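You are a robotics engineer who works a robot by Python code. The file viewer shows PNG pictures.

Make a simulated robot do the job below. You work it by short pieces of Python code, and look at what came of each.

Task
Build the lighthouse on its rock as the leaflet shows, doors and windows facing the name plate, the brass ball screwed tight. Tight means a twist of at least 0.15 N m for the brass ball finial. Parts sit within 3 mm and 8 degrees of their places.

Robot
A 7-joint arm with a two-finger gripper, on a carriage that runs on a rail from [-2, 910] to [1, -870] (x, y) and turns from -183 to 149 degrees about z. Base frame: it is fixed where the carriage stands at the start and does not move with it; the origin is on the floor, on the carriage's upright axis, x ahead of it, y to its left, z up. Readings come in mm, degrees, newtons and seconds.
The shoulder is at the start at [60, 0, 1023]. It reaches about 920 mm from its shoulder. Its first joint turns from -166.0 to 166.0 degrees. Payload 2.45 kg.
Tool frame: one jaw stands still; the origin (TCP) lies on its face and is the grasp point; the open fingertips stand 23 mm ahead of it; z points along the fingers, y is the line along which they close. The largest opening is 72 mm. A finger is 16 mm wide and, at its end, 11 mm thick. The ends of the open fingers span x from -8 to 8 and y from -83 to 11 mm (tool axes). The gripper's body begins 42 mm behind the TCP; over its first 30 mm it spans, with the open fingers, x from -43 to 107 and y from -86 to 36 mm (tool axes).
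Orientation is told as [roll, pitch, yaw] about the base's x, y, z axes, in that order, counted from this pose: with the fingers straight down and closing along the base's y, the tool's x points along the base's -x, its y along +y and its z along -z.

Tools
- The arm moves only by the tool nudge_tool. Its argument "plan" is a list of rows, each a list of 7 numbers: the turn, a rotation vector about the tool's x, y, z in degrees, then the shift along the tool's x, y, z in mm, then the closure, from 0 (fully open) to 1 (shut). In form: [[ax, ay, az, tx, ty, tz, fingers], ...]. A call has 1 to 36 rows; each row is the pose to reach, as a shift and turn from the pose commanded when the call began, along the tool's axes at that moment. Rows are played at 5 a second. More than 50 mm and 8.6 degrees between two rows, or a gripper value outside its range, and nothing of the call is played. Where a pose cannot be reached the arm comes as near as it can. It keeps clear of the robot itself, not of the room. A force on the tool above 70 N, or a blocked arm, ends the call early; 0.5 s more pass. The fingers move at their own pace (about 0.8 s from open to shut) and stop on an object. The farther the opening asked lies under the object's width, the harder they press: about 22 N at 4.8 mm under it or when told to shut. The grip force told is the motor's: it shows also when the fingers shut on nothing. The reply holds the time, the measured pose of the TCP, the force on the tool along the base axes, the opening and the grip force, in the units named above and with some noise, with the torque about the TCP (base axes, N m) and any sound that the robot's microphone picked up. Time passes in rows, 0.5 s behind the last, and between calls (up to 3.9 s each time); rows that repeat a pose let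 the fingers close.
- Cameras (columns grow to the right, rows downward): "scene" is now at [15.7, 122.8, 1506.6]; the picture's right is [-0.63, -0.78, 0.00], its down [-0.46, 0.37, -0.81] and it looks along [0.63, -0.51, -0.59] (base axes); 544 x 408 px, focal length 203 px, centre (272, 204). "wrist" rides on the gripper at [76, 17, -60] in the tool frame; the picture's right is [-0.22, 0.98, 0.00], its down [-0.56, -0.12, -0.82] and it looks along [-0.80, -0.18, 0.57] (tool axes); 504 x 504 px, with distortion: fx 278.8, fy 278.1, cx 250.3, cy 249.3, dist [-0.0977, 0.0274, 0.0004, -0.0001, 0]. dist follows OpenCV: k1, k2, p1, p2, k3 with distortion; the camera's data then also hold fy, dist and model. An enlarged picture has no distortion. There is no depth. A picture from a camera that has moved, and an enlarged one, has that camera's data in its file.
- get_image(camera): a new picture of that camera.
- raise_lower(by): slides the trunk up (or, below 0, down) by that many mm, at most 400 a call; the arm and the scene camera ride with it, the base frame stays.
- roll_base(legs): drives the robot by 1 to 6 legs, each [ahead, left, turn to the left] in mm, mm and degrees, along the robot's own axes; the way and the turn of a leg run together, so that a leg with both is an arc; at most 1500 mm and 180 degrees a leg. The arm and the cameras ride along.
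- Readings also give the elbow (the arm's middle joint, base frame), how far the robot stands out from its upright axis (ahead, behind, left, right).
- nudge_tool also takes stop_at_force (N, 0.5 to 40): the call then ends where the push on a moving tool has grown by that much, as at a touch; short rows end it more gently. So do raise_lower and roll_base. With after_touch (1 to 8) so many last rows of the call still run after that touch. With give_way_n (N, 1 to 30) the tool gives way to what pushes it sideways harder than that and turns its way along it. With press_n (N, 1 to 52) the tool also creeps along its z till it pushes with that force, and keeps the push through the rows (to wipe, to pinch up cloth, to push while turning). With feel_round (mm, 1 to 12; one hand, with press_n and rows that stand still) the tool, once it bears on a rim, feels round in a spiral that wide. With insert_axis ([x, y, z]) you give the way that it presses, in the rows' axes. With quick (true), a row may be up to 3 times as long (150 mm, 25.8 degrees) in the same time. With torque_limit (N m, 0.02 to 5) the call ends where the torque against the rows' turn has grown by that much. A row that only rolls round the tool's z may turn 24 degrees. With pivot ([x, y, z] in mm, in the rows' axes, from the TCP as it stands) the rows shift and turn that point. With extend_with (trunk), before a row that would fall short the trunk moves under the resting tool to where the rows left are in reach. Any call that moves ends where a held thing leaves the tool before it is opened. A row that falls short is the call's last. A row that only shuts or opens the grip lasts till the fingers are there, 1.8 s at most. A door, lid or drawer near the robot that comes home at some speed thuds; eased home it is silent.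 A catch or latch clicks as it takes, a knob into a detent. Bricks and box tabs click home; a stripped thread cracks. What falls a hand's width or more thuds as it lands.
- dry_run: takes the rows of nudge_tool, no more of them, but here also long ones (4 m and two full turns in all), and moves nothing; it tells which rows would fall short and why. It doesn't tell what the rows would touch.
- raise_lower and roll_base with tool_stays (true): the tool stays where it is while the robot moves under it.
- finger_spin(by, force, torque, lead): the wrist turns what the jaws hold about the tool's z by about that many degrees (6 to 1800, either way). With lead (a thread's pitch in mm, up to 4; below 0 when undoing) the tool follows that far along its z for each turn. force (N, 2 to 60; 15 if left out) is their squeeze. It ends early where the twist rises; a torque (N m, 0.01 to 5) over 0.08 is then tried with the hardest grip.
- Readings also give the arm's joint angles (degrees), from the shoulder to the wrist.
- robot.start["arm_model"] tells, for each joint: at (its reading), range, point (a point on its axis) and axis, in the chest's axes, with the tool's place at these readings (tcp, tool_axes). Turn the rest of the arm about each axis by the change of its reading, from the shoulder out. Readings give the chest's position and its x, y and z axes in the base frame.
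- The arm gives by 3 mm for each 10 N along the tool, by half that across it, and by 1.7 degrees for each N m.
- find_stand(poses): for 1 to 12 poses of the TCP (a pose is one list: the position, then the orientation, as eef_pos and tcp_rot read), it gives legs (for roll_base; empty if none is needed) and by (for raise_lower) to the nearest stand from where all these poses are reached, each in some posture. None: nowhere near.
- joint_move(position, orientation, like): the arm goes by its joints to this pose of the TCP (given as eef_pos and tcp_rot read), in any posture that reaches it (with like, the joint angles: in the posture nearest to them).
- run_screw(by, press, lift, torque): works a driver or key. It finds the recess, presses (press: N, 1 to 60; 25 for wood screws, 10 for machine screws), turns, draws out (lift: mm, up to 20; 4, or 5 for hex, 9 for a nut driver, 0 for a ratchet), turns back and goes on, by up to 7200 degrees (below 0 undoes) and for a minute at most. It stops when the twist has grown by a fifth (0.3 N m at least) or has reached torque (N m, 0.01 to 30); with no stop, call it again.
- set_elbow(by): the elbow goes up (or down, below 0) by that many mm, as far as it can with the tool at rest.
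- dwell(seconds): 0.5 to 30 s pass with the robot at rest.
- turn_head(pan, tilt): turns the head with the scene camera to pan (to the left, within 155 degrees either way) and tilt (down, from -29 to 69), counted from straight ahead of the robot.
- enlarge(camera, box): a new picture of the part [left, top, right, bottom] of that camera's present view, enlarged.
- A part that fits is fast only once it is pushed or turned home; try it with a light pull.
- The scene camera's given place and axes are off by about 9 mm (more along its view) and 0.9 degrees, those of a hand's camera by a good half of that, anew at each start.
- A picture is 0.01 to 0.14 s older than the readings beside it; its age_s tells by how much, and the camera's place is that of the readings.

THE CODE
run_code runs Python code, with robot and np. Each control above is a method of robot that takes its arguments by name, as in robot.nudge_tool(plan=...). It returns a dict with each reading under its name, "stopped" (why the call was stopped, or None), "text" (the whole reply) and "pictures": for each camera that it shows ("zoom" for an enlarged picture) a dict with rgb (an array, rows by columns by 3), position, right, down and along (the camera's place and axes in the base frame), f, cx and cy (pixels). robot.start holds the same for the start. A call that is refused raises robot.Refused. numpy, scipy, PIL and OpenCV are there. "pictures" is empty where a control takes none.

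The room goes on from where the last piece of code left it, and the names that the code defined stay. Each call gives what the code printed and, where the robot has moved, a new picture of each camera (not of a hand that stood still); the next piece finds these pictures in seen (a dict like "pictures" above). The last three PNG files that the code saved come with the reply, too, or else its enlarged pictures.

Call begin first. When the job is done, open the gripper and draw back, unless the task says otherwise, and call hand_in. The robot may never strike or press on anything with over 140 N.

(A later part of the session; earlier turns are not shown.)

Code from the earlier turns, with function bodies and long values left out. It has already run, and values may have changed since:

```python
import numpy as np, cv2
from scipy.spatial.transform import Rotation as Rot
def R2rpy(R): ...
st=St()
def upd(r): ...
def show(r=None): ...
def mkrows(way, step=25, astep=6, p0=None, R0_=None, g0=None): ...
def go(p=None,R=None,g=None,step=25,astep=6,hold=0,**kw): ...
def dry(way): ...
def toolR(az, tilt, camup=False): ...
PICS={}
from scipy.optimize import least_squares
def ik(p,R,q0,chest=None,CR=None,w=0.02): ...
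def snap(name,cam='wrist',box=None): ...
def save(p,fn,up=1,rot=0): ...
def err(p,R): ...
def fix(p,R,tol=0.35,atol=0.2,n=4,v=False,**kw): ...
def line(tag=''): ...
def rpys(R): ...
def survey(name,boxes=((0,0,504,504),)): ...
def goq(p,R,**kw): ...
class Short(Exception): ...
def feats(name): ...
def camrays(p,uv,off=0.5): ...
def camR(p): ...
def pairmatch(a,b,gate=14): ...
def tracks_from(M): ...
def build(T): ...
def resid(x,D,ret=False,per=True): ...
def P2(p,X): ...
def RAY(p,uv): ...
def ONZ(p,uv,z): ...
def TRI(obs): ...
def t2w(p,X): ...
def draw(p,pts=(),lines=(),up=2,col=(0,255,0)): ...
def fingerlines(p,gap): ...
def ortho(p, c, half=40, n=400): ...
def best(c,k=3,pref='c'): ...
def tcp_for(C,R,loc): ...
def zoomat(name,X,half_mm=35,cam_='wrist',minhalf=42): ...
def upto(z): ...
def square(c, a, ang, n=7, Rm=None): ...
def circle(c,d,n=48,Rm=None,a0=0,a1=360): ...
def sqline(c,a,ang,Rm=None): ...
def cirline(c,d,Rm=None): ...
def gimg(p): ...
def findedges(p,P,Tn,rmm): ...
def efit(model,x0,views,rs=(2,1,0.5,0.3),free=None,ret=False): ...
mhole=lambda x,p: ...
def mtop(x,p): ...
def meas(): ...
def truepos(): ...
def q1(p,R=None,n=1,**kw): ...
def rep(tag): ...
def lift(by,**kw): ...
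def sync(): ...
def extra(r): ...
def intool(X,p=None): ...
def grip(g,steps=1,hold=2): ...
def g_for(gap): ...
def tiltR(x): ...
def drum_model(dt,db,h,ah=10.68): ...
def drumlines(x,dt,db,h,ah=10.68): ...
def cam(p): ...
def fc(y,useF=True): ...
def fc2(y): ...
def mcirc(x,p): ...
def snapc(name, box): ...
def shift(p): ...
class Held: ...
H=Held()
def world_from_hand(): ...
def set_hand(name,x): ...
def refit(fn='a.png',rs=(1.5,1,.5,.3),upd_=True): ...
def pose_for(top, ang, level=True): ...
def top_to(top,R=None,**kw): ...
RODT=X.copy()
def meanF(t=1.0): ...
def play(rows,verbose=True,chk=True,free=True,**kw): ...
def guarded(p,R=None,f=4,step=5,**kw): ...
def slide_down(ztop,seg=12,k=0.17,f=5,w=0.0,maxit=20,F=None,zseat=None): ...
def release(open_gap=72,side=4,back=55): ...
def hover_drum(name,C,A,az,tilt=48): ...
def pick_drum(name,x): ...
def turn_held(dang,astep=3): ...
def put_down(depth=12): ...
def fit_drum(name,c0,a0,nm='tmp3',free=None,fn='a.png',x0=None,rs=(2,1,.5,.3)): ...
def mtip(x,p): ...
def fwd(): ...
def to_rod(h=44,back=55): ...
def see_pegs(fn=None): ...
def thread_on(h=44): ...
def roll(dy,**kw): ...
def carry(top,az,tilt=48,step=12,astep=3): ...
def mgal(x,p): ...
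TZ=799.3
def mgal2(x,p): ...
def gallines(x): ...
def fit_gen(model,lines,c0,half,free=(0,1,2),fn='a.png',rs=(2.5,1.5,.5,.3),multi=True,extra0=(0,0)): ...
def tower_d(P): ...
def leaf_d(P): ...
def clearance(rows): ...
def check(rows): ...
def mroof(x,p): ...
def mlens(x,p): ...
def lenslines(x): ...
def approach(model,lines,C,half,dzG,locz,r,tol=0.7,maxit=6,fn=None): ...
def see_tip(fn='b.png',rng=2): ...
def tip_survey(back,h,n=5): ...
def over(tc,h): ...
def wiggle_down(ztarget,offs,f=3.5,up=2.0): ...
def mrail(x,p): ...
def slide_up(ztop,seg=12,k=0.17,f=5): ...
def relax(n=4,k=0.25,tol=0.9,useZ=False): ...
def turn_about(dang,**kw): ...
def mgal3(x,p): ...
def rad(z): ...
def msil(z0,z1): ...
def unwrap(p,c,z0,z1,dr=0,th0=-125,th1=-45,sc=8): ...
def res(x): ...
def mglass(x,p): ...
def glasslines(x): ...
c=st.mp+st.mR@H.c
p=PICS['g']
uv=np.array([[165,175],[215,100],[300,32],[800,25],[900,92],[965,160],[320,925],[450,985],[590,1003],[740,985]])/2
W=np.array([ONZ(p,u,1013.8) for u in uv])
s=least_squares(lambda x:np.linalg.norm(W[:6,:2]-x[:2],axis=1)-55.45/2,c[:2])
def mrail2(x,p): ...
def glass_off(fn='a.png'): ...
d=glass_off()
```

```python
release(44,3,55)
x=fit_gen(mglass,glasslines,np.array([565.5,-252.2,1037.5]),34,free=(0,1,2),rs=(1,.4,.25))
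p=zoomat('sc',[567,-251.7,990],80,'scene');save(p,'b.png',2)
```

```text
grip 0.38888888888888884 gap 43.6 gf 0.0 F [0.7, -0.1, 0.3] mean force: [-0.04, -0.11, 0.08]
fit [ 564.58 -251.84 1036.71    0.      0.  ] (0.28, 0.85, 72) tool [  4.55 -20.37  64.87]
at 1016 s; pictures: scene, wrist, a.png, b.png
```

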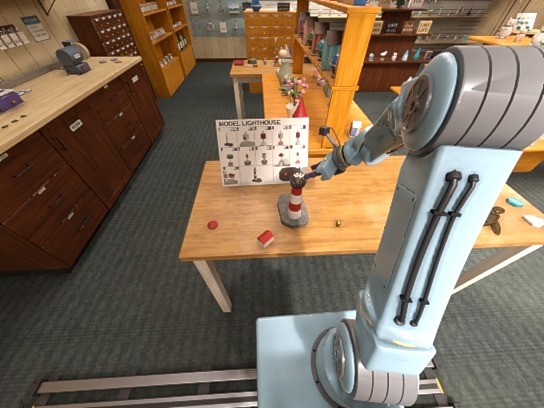

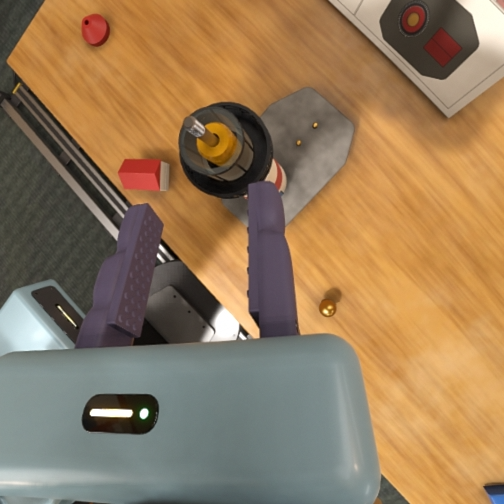

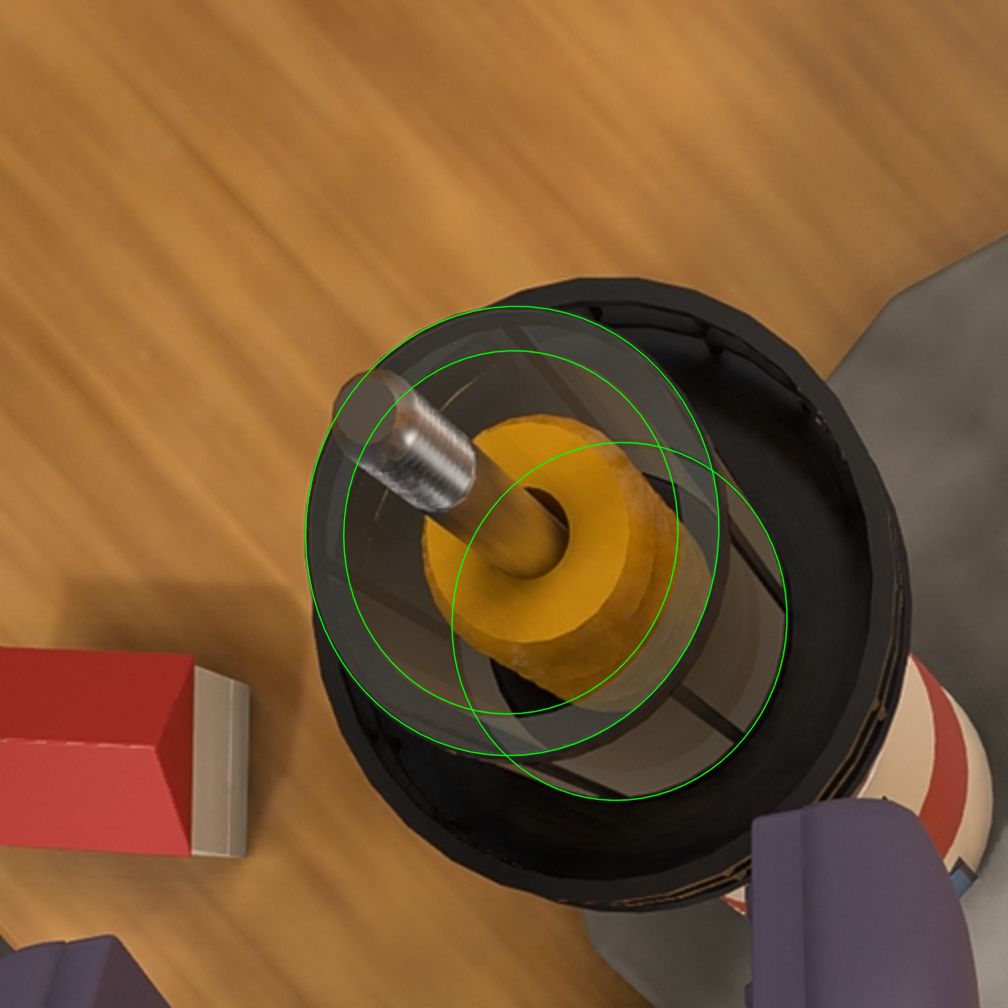

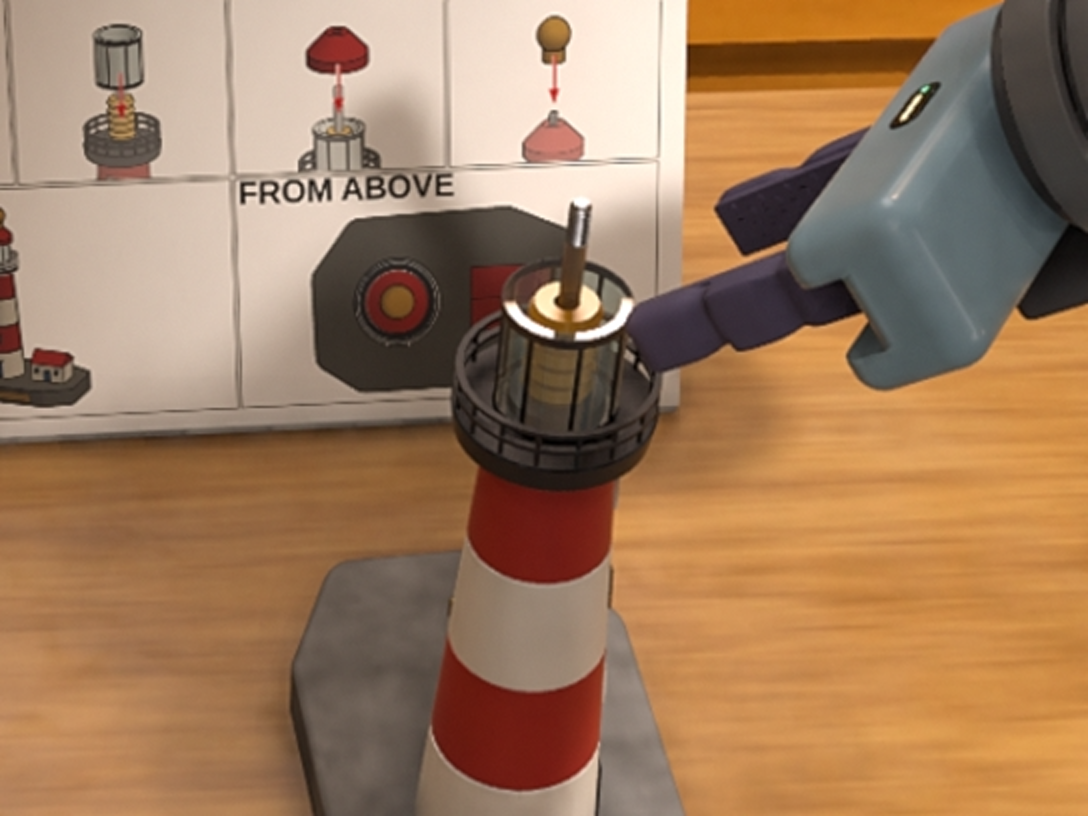

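```python
go([470,-330,1130],verbose=False,g=g_for(65))
Rd=toolR(0,0)
print(R2rpy(Rd),R2rpy(st.R))
for az in (0,-30,-60,-90,30,60,90,180):
    Rt=toolR(az,0)
    rows=mkrows([(np.array([450,-300,1130.]),Rt,st.grip)],25,6)
    print(az,R2rpy(Rt),len(rows),check(rows)[:160])
show()
print(robot.start['arm_model'])
```

```text
[0. 0. 0.] [  -0.2   48.1 -124.3]
0 [0. 0. 0.] 22 every row is in reach
-30 [  0.   0. -30.] 18 every row is in reach
-60 [  0.   0. -60.] 14 every row is in reach
-90 [  0.   0. -90.] 10 every row is in reach
30 [ 0.  0. 30.] 27 every row is in reach
60 [ 0.  0. 60.] 30 every row is in reach
90 [ 0.  0. 90.] 25 every row is in reach
180 [  0.   0. 180.] 13 every row is in reach
t 1017.8 pos [467.9, -329.8, 1130.3] rot [-0.2, 48.1, -124.3] F [-0.3, 0.8, 0.2] M [0.01, 0.03, 0.01] gap 64.6 gf 0.0 stopped None
   q [12.7, 5.9, -10.2, 122.8, 42.4, 67.7, 46.6] elbow [135.5, -337.3, 1421.4]
{'at': [43.08, 14.84, -21.18, 115.17, -9.21, 59.79, -83.94], 'range': [[-164.0, 164.0], [-84.0, 118.0], [-147.0, 147.0], [2.0, 147.0], [-164.0, 164.0], [-164.0, 164.0], [-172.0, 172.0]], 'point': [[60.0, 0.0, -168.4], [60.0, 0.0, 0.0], [82.8, -21.3, 117.7], [151.7, -104.7, 383.2], [195.3, -199.9, 347.7], [259.9, -358.9, 209.5], [259.9, -358.9, 139.5]], 'axis': [[0.0, 0.0, -1.0], [0.683, 0.7305, 0.0], [0.1871, -0.1749, 0.9666], [0.8919, 0.4426, -0.0925], [0.293, -0.7216, -0.6273], [0.8612, 0.0913, -0.5001], [0.0001, -0.0002, -1.0]], 'slides': [False, False, False, False, False, False, False], 'tcp': [259.9, -359.0, 27.9], 'tool_axes': [[-1.0, 0.0, -0.0001], [0.0, 1.0, -0.0002], [0.0001, -0.0002, -1.0]]}
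at 1018 s; pictures: scene, wrist
```

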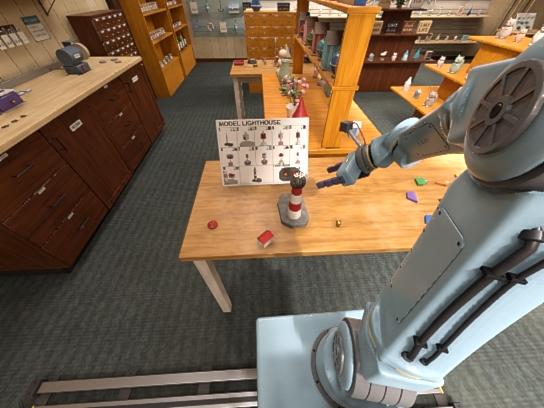

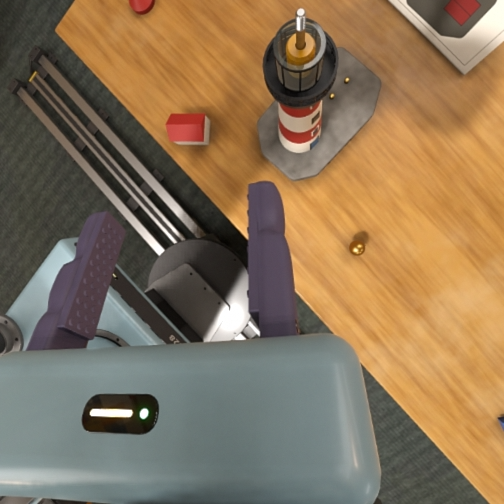

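```python
go([450,-300,1150],Rd,verbose=False)
roll(230)
CR=np.array([542,84.7,821.])
go([500,110,1050],Rd,verbose=False)
go(tcp_for(CR,Rd,[0,-27,60]),Rd,hold=1)
p=zoomat('roof0',CR-[0,0,10],32);save(p,'a.png',2)
```

```text
None  [1.3, -86.7, 1.6] [1.3, -90.0, 1022.9] [[0.9997, 0.0248, -0.0001], [-0.0248, 0.9997, -0.0001], [0.0001, 0.0001, 1.0]]
t 1024.6 pos [448.8, -73.5, 1148.4] rot [0.1, 0.1, -0.1] F [-0.3, 0.6, 0.3] M [-0.01, 0.01, -0.03] gap 64.6 gf 0.1 stopped None
   q [3.6, 5.5, 4.8, 107.8, -22.9, 78.9, -19.5] elbow [138.5, -88.1, 1423.3]
t 1029.3 pos [540.4, 111.1, 881.0] rot [0.1, 0.1, 0.0] F [-0.5, -0.5, -0.3] M [-0.01, -0.01, 0.0] gap 64.6 gf 0.0 stopped None
   q [-15.5, 42.0, 8.1, 101.9, -20.0, 42.8, 19.1] elbow [344.7, 3.6, 1296.8]
at 1029 s; pictures: scene, wrist, a.png
```

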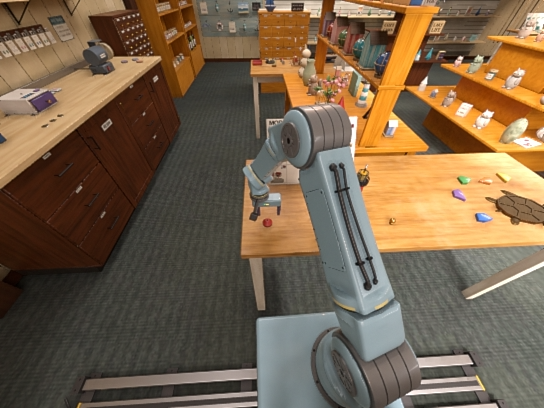

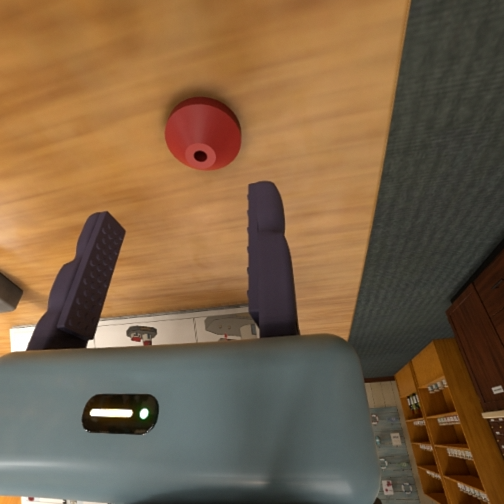

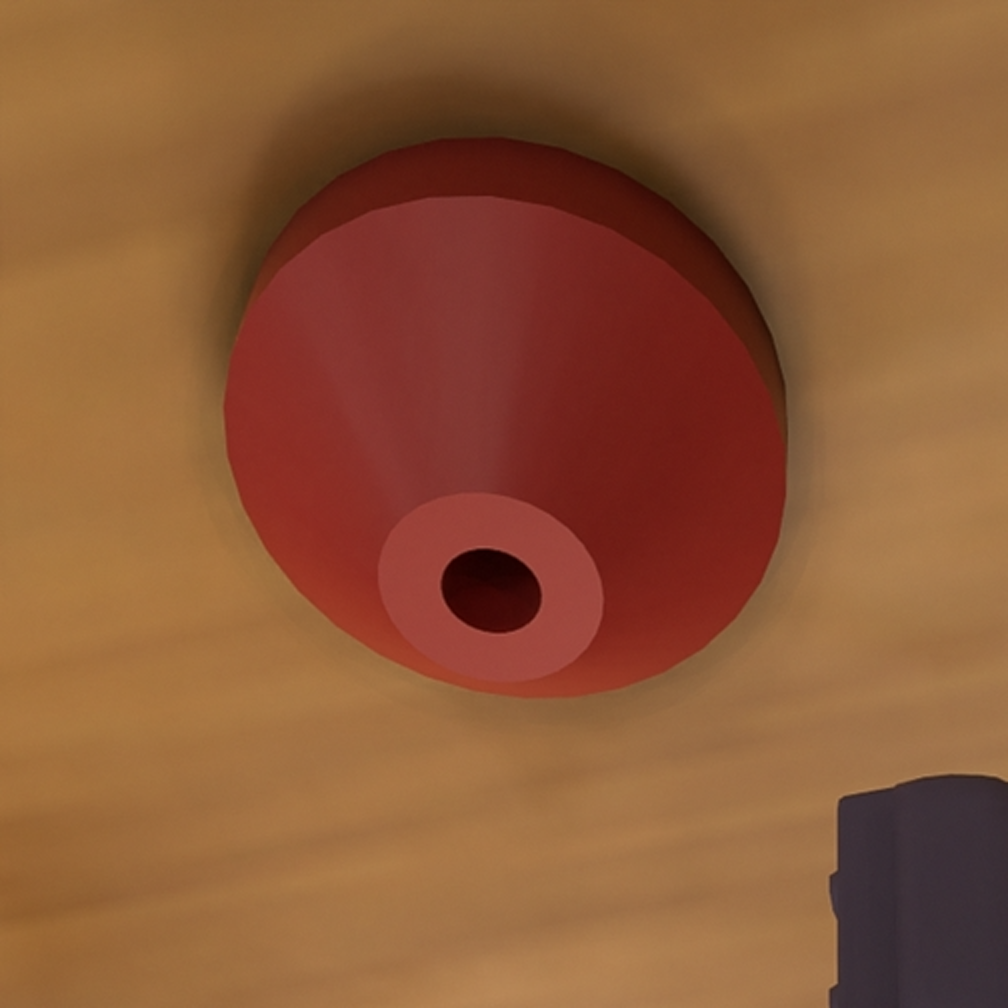

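```python
def mroofF(x,p):
    c=np.array(x[:3]);o=cam(p)[0];a0=np.degrees(np.arctan2(o[1]-c[1],o[0]-c[0]))
    S=[circle(c,x[3],n=16),circle(c,x[4],n=24),circle(c-[0,0,x[5]],x[6],n=48),circle([c[0],c[1],TZ],x[6],n=20,a0=a0-60,a1=a0+60)]
    return np.vstack([s[0] for s in S]),np.vstack([s[1] for s in S])
p=PICS['roof0']
c0=ONZ(p,np.array([492,590])/2,821)
x,q=efit(mroofF,[*c0,7.12,15.9,14.4,42],[p],rs=(1.5,.8,.4,.25));print(x,q)
save(draw(p,lines=[cirline(x[:3],x[3]),cirline(x[:3],x[4]),cirline(x[:3]-[0,0,x[5]],x[6]),cirline([x[0],x[1],TZ],x[6])]),'a.png')
RF=x.copy()
```

```text
[540.46  84.5  821.16   6.97  15.88  13.99  41.59] (0.02, 0.98, 108)
at 1029 s; pictures: a.png
```

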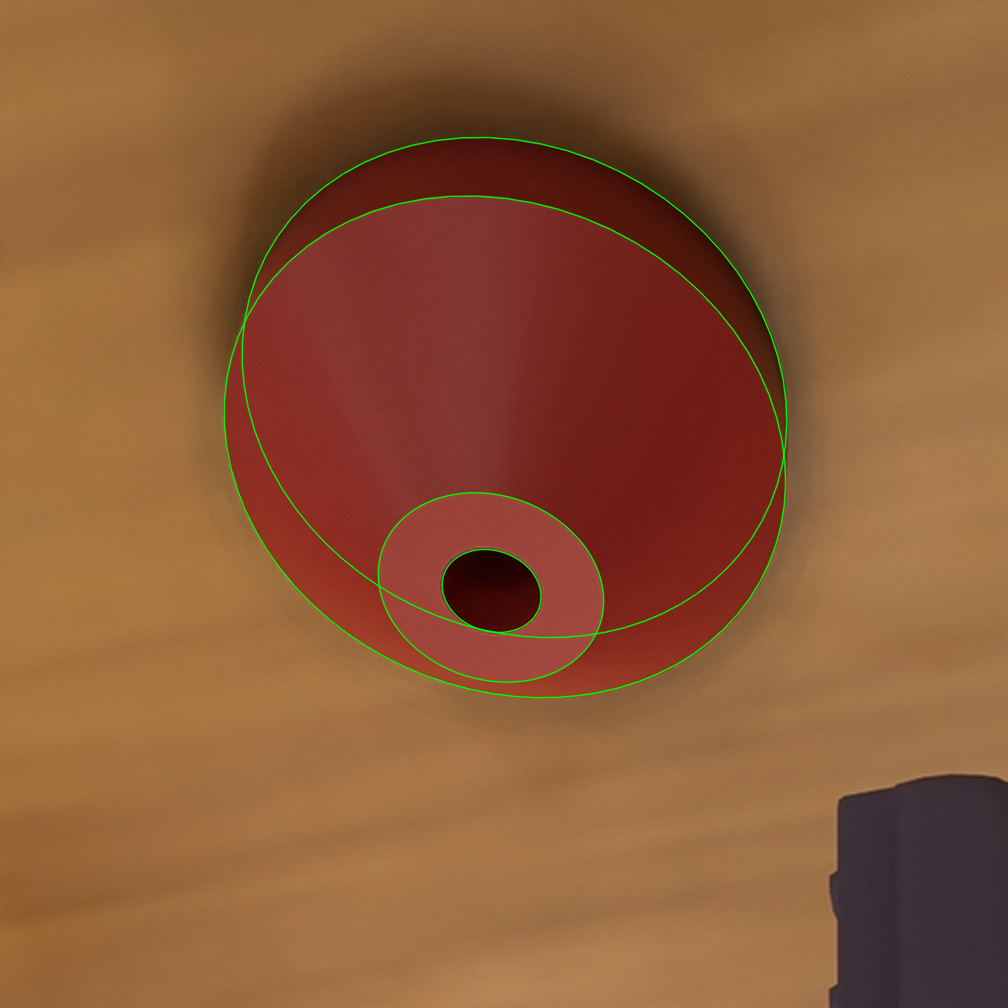

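```python
def mroof2(x,p):
    Rm=Rot.from_rotvec(np.radians([x[3],x[4],0])).as_matrix();c=np.array(x[:3]);o=cam(p)[0];a0=np.degrees(np.arctan2(o[1]-c[1],o[0]-c[0]))
    S=[circle(c,6.97,n=16,Rm=Rm),circle(c,15.88,n=24,Rm=Rm),circle(c-Rm[:,2]*14,41.6,n=24,a0=a0-75,a1=a0+65,Rm=Rm),circle(c-Rm[:,2]*21.9,41.6,n=20,a0=a0-55,a1=a0+55,Rm=Rm)]
    return np.vstack([s[0] for s in S]),np.vstack([s[1] for s in S])
def rooflines(x):
    Rm=Rot.from_rotvec(np.radians([x[3],x[4],0])).as_matrix();c=np.array(x[:3])
    return [cirline(c,6.97,Rm),cirline(c,15.88,Rm),cirline(c-Rm[:,2]*14,41.6,Rm),cirline(c-Rm[:,2]*21.9,41.6,Rm)]
CR=RF[:3].copy();R=st.R.copy()
guarded(tcp_for(CR,R,[0,-26,7]),R,f=3,step=4)
x=fit_gen(mroof2,rooflines,CR,28,rs=(1.5,.6,.3))
for i in range(5):
    d=intool(x[:3])-[0,-21.8,2.8];print(d)
    if abs(d[1])<0.7 and abs(d[0])<1.5 and abs(d[2])<0.6: break
    if d[1]<-3: d[1]+=0.8
    r=guarded(st.p+R@d*(1 if i==0 else 0.8),R,step=2,f=3,free=False)
    x=fit_gen(mroof2,rooflines,x[:3],28,rs=(1.5,.6,.3))
    if r['stopped']: break
show()
```

```text
fit [542.57  85.95 820.97   0.     0.  ] (0.0, 1.0, 84) tool [ -0.23 -24.67   7.68]
[-0.23 -2.87  4.88]
fit [541.66  84.12 820.56   0.     0.  ] (0.07, 0.99, 80) tool [ -0.11 -22.18   3.1 ]
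[-0.11 -0.38  0.3 ]
t 1033.4 pos [541.6, 106.3, 823.7] rot [0.1, 0.1, -0.1] F [0.8, 0.0, -0.1] M [-0.01, 0.0, 0.0] gap 64.6 gf 0.1 stopped None
   q [-15.9, 47.9, 6.8, 102.6, -18.9, 35.0, 21.6] elbow [368.6, 15.5, 1267.6]
at 1033 s; pictures: scene, wrist, a.png
```

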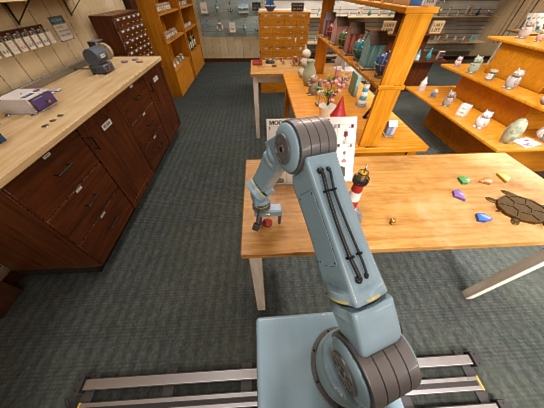

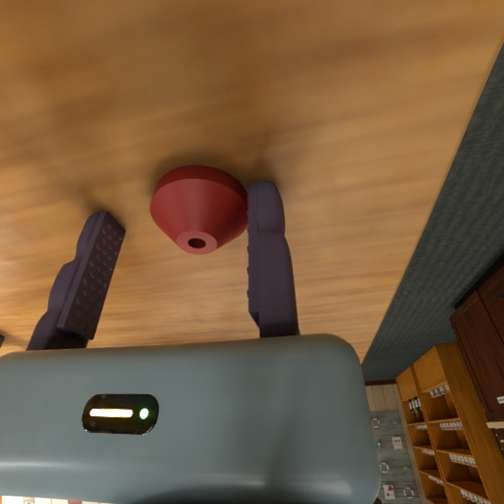

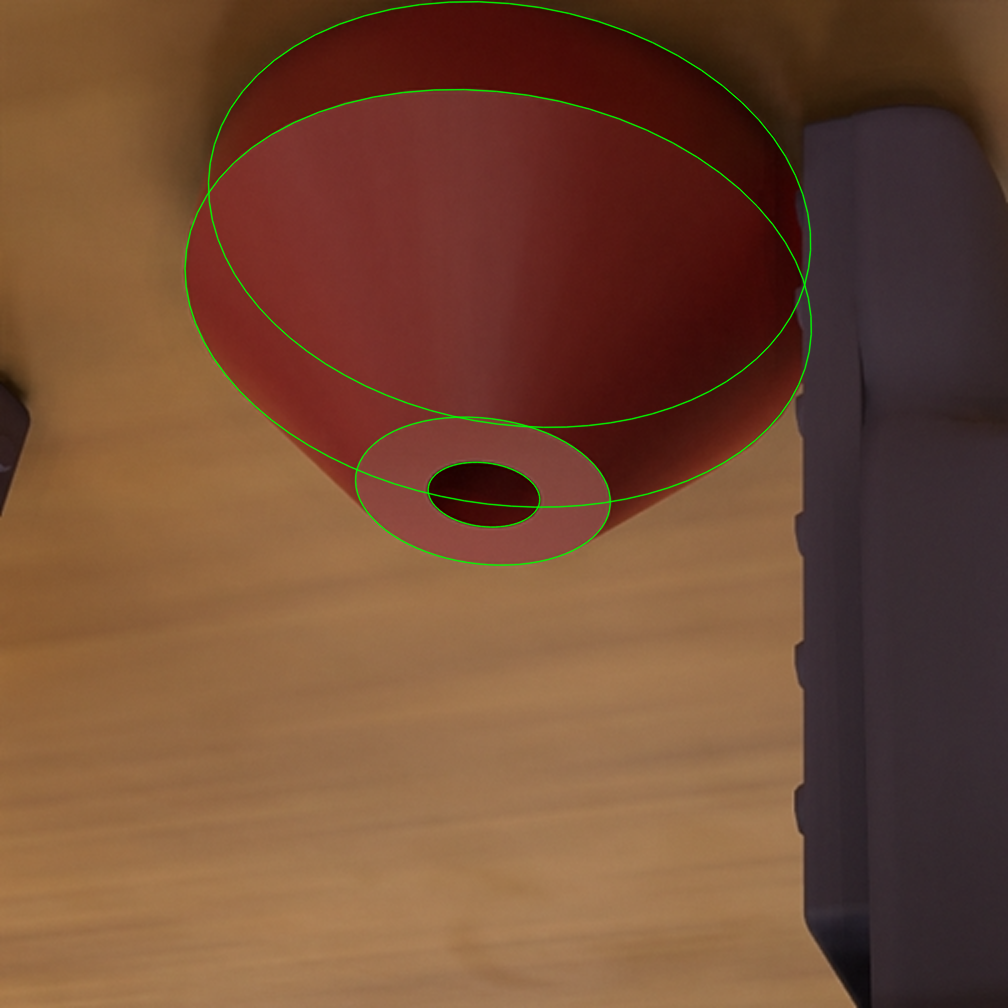

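```python
grip(g_for(46));grip(g_for(35.5),steps=3,hold=3)
x=fit_gen(mroof2,rooflines,x[:3],30,free=(0,1,2,3,4),rs=(1.5,.6,.3))
H.c=intool(x[:3])
guarded(st.p+[0,0,15],f=5,step=3)
x=fit_gen(mroof2,rooflines,st.mp+st.mR@H.c,30,free=(0,1,2,3,4),rs=(1.5,.6,.3));print(st.last['finger_gap'],meanF())
```

```text
grip 0.36111111111111116 gap 45.4 gf 0.0 F [-0.4, -0.5, 1.5] mean force: [-0.14, -0.01, 0.1]
grip 0.5069444444444444 gap 40.3 gf 21.0 F [0.3, 0.5, -0.4] mean force: [-0.04, 0.08, -0.1]
fit [541.76  85.74 820.71   0.08   0.01] (0.03, 0.97, 80) tool [ -0.2  -20.46   2.96]
fit [540.26  87.24 836.01   0.02   0.1 ] (0.03, 0.96, 81) tool [ -0.21 -20.47   2.96]
40.3 [ 0.23 -0.15 -0.26]
at 1039 s; pictures: scene, wrist, a.png
```

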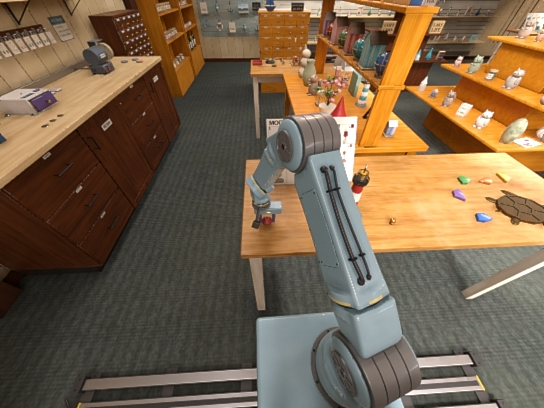

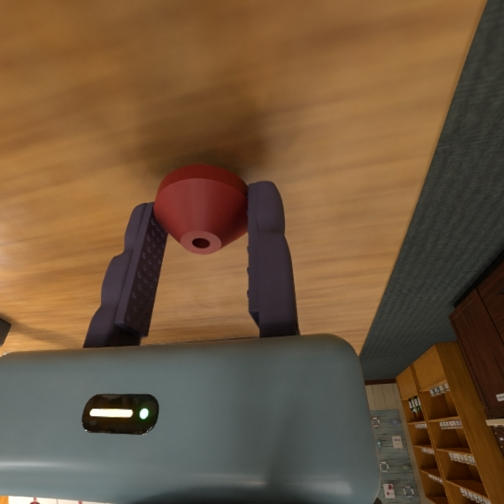

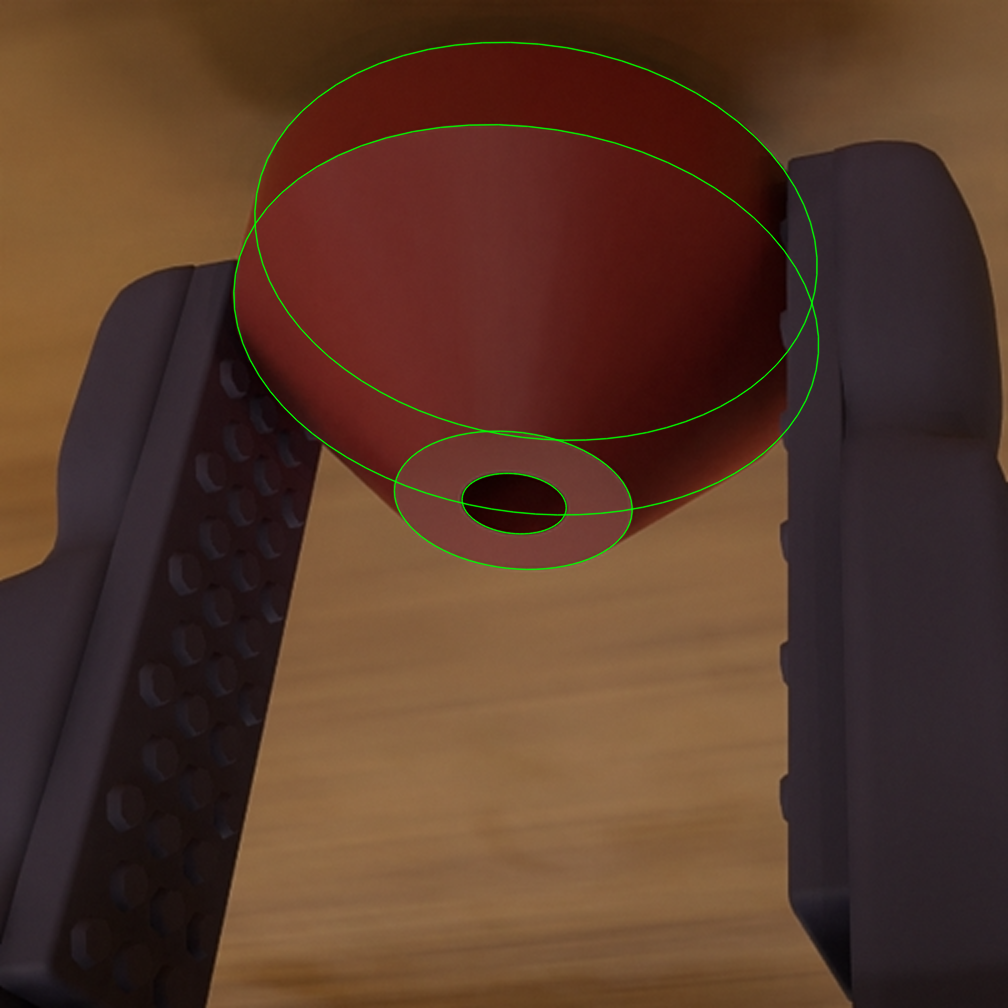

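```python
H.c=np.array([-0.2,-20.47,2.96])
def carryD(top,R=None,step=20):
    R=st.R if R is None else R
    return go(np.array(top,float)-R@H.c,R,step=step,verbose=False)
carryD([541,85,1000],Rd);carryD([560,20,1125],Rd);carryD([606,-252,1125],Rd)
def tip_surveyD(fw,h,n=5):
    T=[];Tr=[]
    for i in range(n):
        dz=[0,3,-1,2,4,1][i%6];db=[0,2,4,1,3,0][i%6]
        f=-st.R[:,0]
        play(mkrows([(top_to([*(RODT+f*(fw+db))[:2],RODT[2]+h+dz]),st.R,st.grip)],step=10),verbose=False,free=False)
        upd(robot.dwell(seconds=0.5))
        t=see_tip();T.append(t);Tr.append(t+(st.mp-st.p))
    T=np.array(T);Tr=np.array(Tr);print('cmd',T.mean(0),T.std(0),'read',Tr.mean(0),Tr.std(0))
    return T.mean(0),Tr.mean(0)
tc,tr=tip_surveyD(34,31,5);show()
```

```text
tip [ 566.49 -254.39 1068.92] (0.16, 1.0, 24) in cmd frame [ 565.69 -252.02 1069.01]
tip [ 567.31 -253.45 1068.92] (0.14, 1.0, 24) in cmd frame [ 565.51 -251.08 1068.41]
tip [ 565.48 -253.   1068.92] (0.3, 0.96, 24) in cmd frame [ 564.28 -250.73 1068.71]
tip [ 565.45 -252.46 1068.92] (0.48, 1.0, 24) in cmd frame [ 565.05 -250.79 1069.11]
tip [ 567.36 -253.14 1068.92] (0.41, 0.96, 24) in cmd frame [ 565.76 -251.37 1068.91]
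cmd [ 565.26 -251.2  1068.83] [0.55 0.47 0.25] read [ 566.42 -253.29 1068.92] [0.84 0.64 0.  ]
t 1052.4 pos [604.8, -233.5, 1106.9] rot [0.1, 0.1, -0.1] F [0.0, 0.0, 0.2] M [0.01, 0.03, -0.01] gap 40.3 gf 20.8 stopped None
   q [18.8, 31.1, 3.9, 76.7, -27.1, 85.9, -38.2] elbow [291.1, -159.6, 1351.8]
at 1052 s; pictures: scene, wrist, b.png
```

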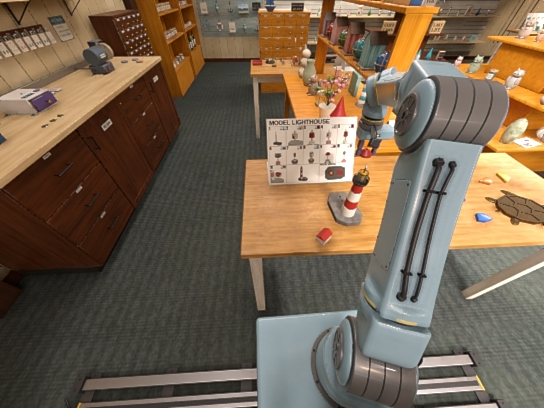

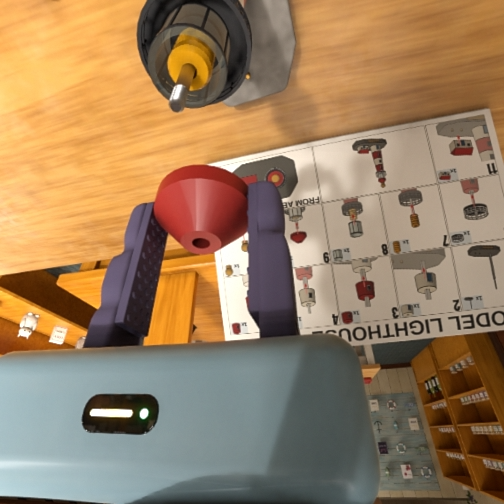

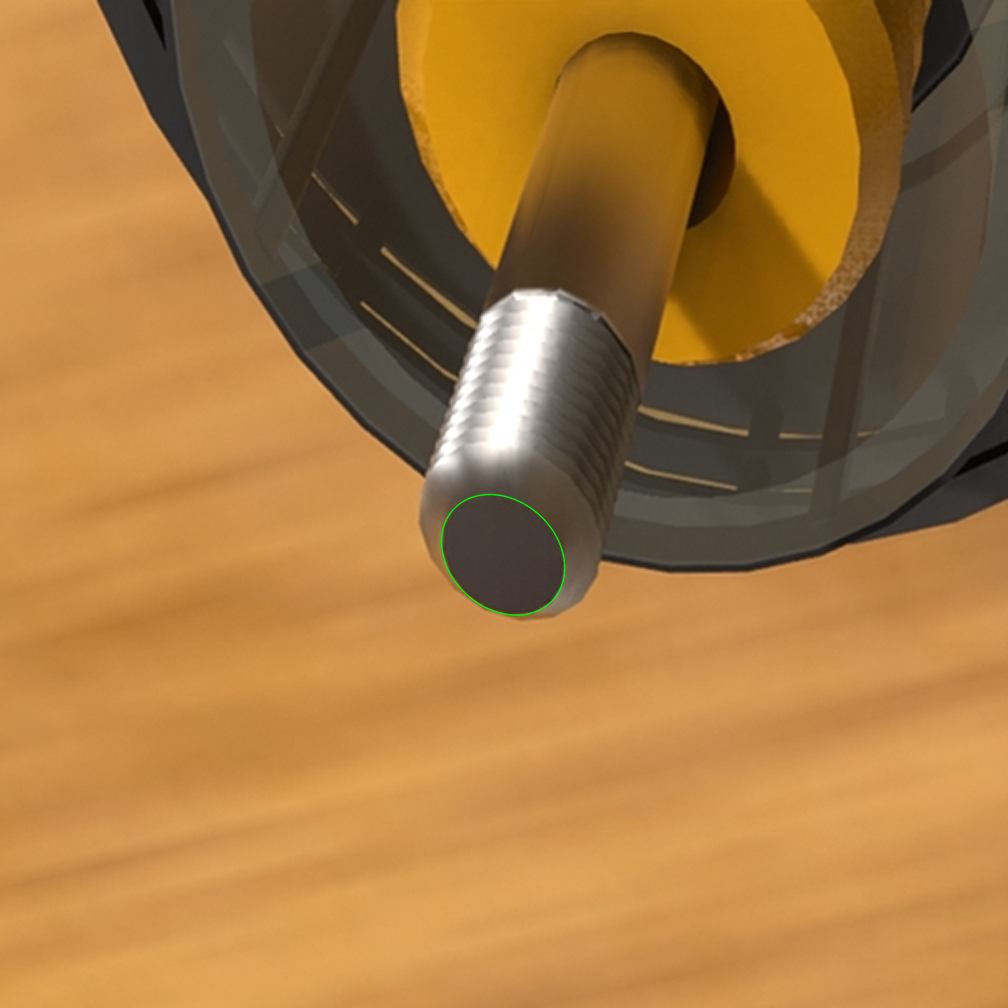

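```python
over(tc,23)
r=guarded(top_to([*tc[:2],1081]),f=3,step=1.5,free=False)
F=meanF();print(F,'cmd',st.p+st.R@H.c,'read',st.mp+st.mR@H.c)
if not r['stopped']:
    F=slide_down(1055,F=F,f=4,seg=10,zseat=1059)
p=zoomat('g',st.mp+st.mR@H.c-[0,0,25],45);save(p,'a.png',2)
```

```text
[ 0.18  0.06 -0.15] cmd [ 565.26 -251.2  1081.  ] read [ 565.96 -252.97 1081.6 ]
top cmd [ 565.26 -251.2  1078.34] read [ 565.86 -252.17 1078.34] F [ 0.29 -1.85  0.28] gap 40.3 STOP
top cmd [ 565.26 -251.2  1078.3 ] read [ 565.86 -252.27 1078.3 ] F [ 0.25 -0.72  0.55] gap 40.3 STOP
bears
at 1061 s; pictures: scene, wrist, a.png
```

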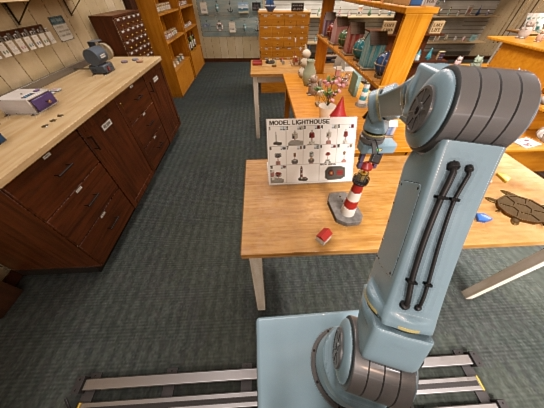

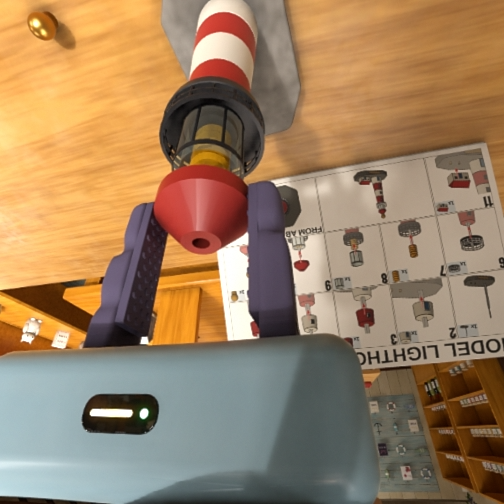

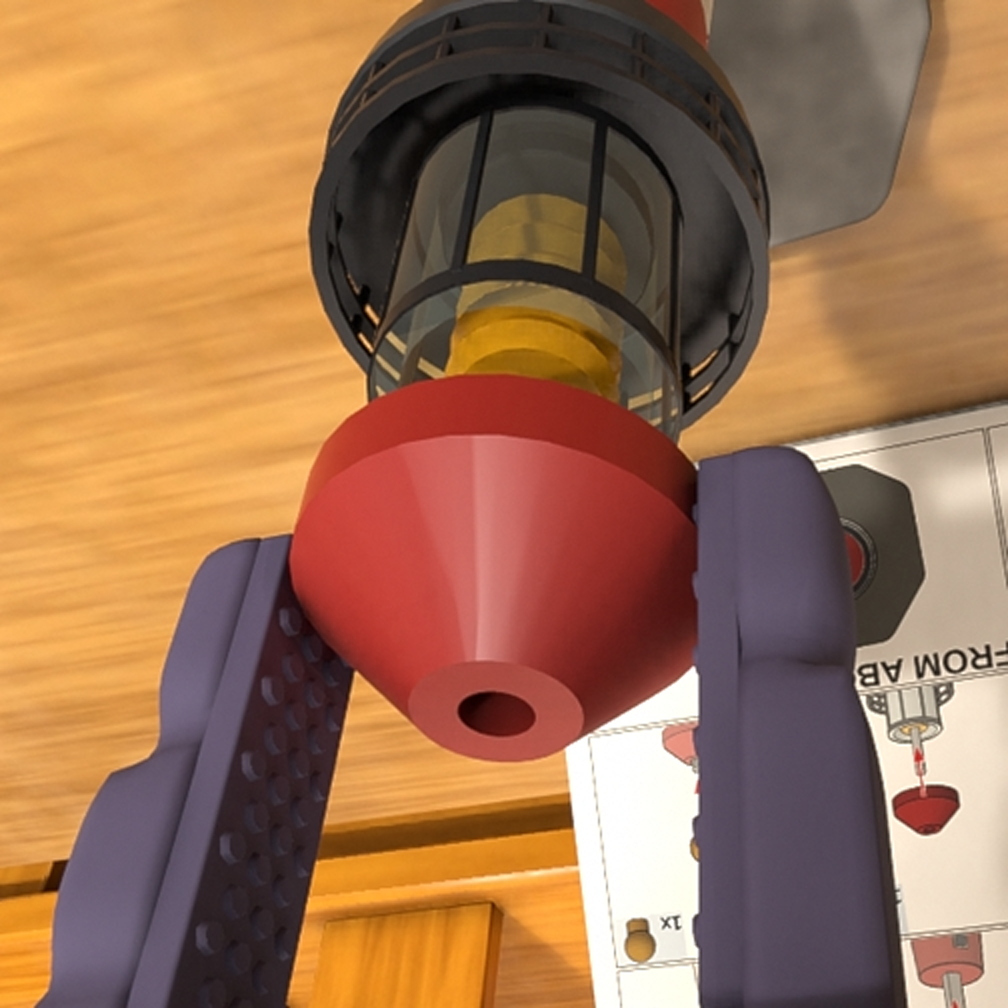

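```python
ok=wiggle_down(1071,[(0.2,-0.8),(0.2,-1.1),(0.5,-0.7),(-0.2,-0.7)])
if ok: F=slide_down(1055,f=4,seg=10,zseat=1059)
p=zoomat('g',st.mp+st.mR@H.c-[0,0,15],45);save(p,'a.png',2)
```

```text
(0.2, -0.8) [ 566.96 -253.17 1079.1 ] [ 0.04 -0.01  0.16] STOP
(0.2, -1.1) [ 565.36 -253.07 1070.5 ] [-0.19 -0.13 -0.07] through
top cmd [ 565.46 -252.3  1061.  ] read [ 565.96 -254.07 1061.4 ] F [-0.75  0.94 -0.3 ] gap 40.3 
top cmd [ 565.45 -252.29 1060.6 ] read [ 567.16 -253.27 1060.5 ] F [-0.33 -0.1   0.1 ] gap 40.3 STOP
bears
at 1069 s; pictures: scene, wrist, a.png
```

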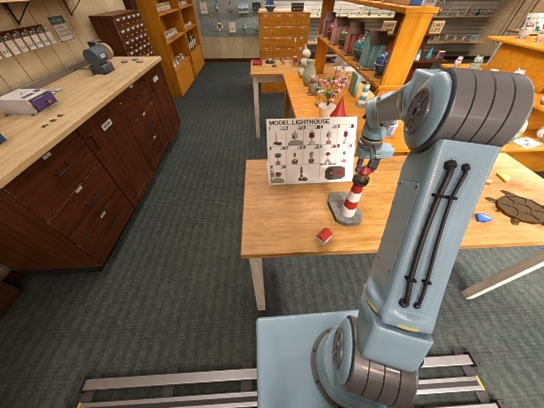

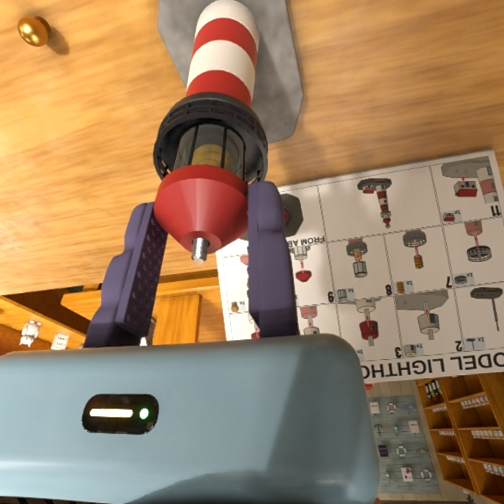

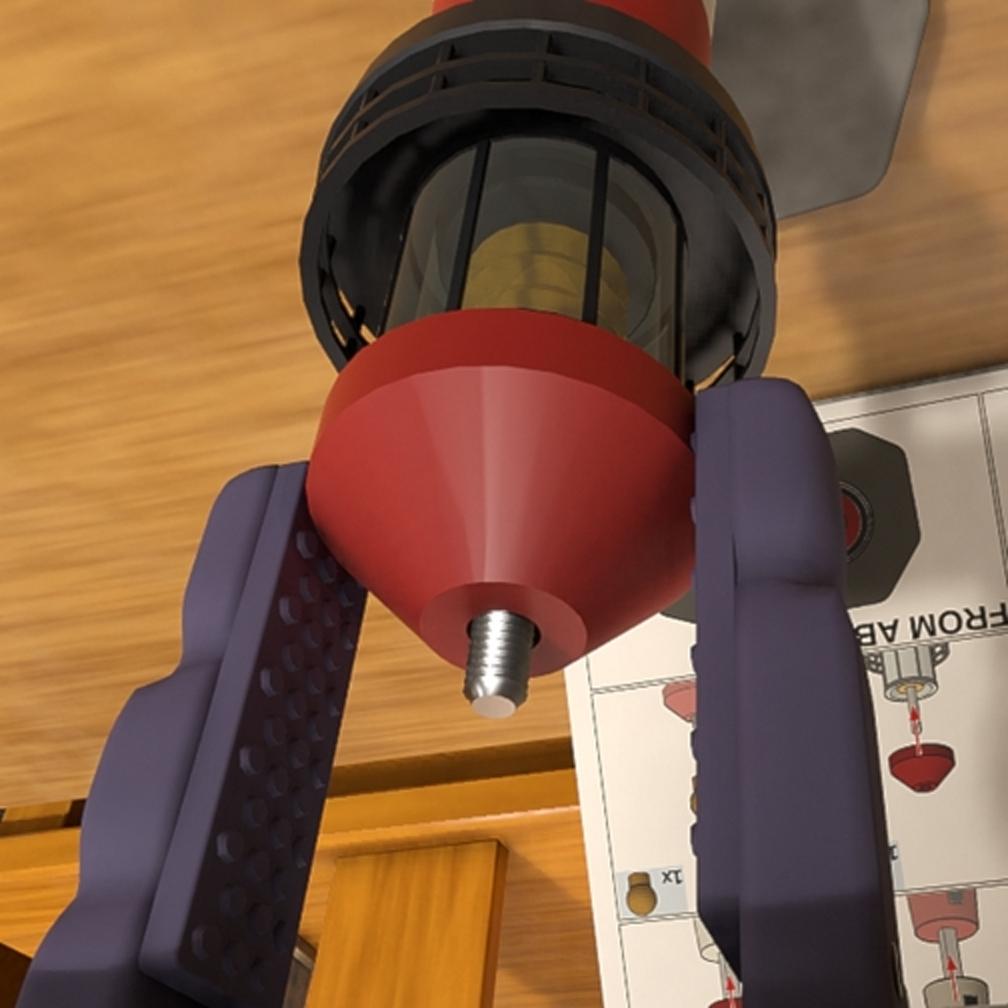

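```python
grip(g_for(52),steps=3,hold=3);sync()
guarded(st.p+st.R@[0,4,0],f=4,step=2)
guarded(st.p+[0,0,45],f=4,step=5)
go(st.p+[30,0,0],verbose=False,hold=1)
x=fit_gen(mroof2,rooflines,np.array([566.4,-253.3,1060]),36,free=(0,1,2,3,4),rs=(1.5,.6,.3))
p=PICS['tmp3']
xt,q=efit(mtip,[x[0],x[1],1069],[p],rs=(1,.5,.3),free=[1,2]);print(xt,q)
p=zoomat('sc',[567,-251.7,1020],50,'scene',minhalf=30);save(p,'b.png',2)
```

```text
grip 0.2777777777777778 gap 51.6 gf 0.0 F [0.1, -0.3, 0.5] mean force: [-0.09, -0.04, -0.05]
fit [ 566.73 -254.38 1059.52    0.31    0.17] (0.16, 0.88, 84) tool [ 27.84 -24.81  48.09]
[ 566.73 -254.14 1067.59] (0.22, 0.92, 24)
at 1075 s; pictures: scene, wrist, a.png, b.png
```

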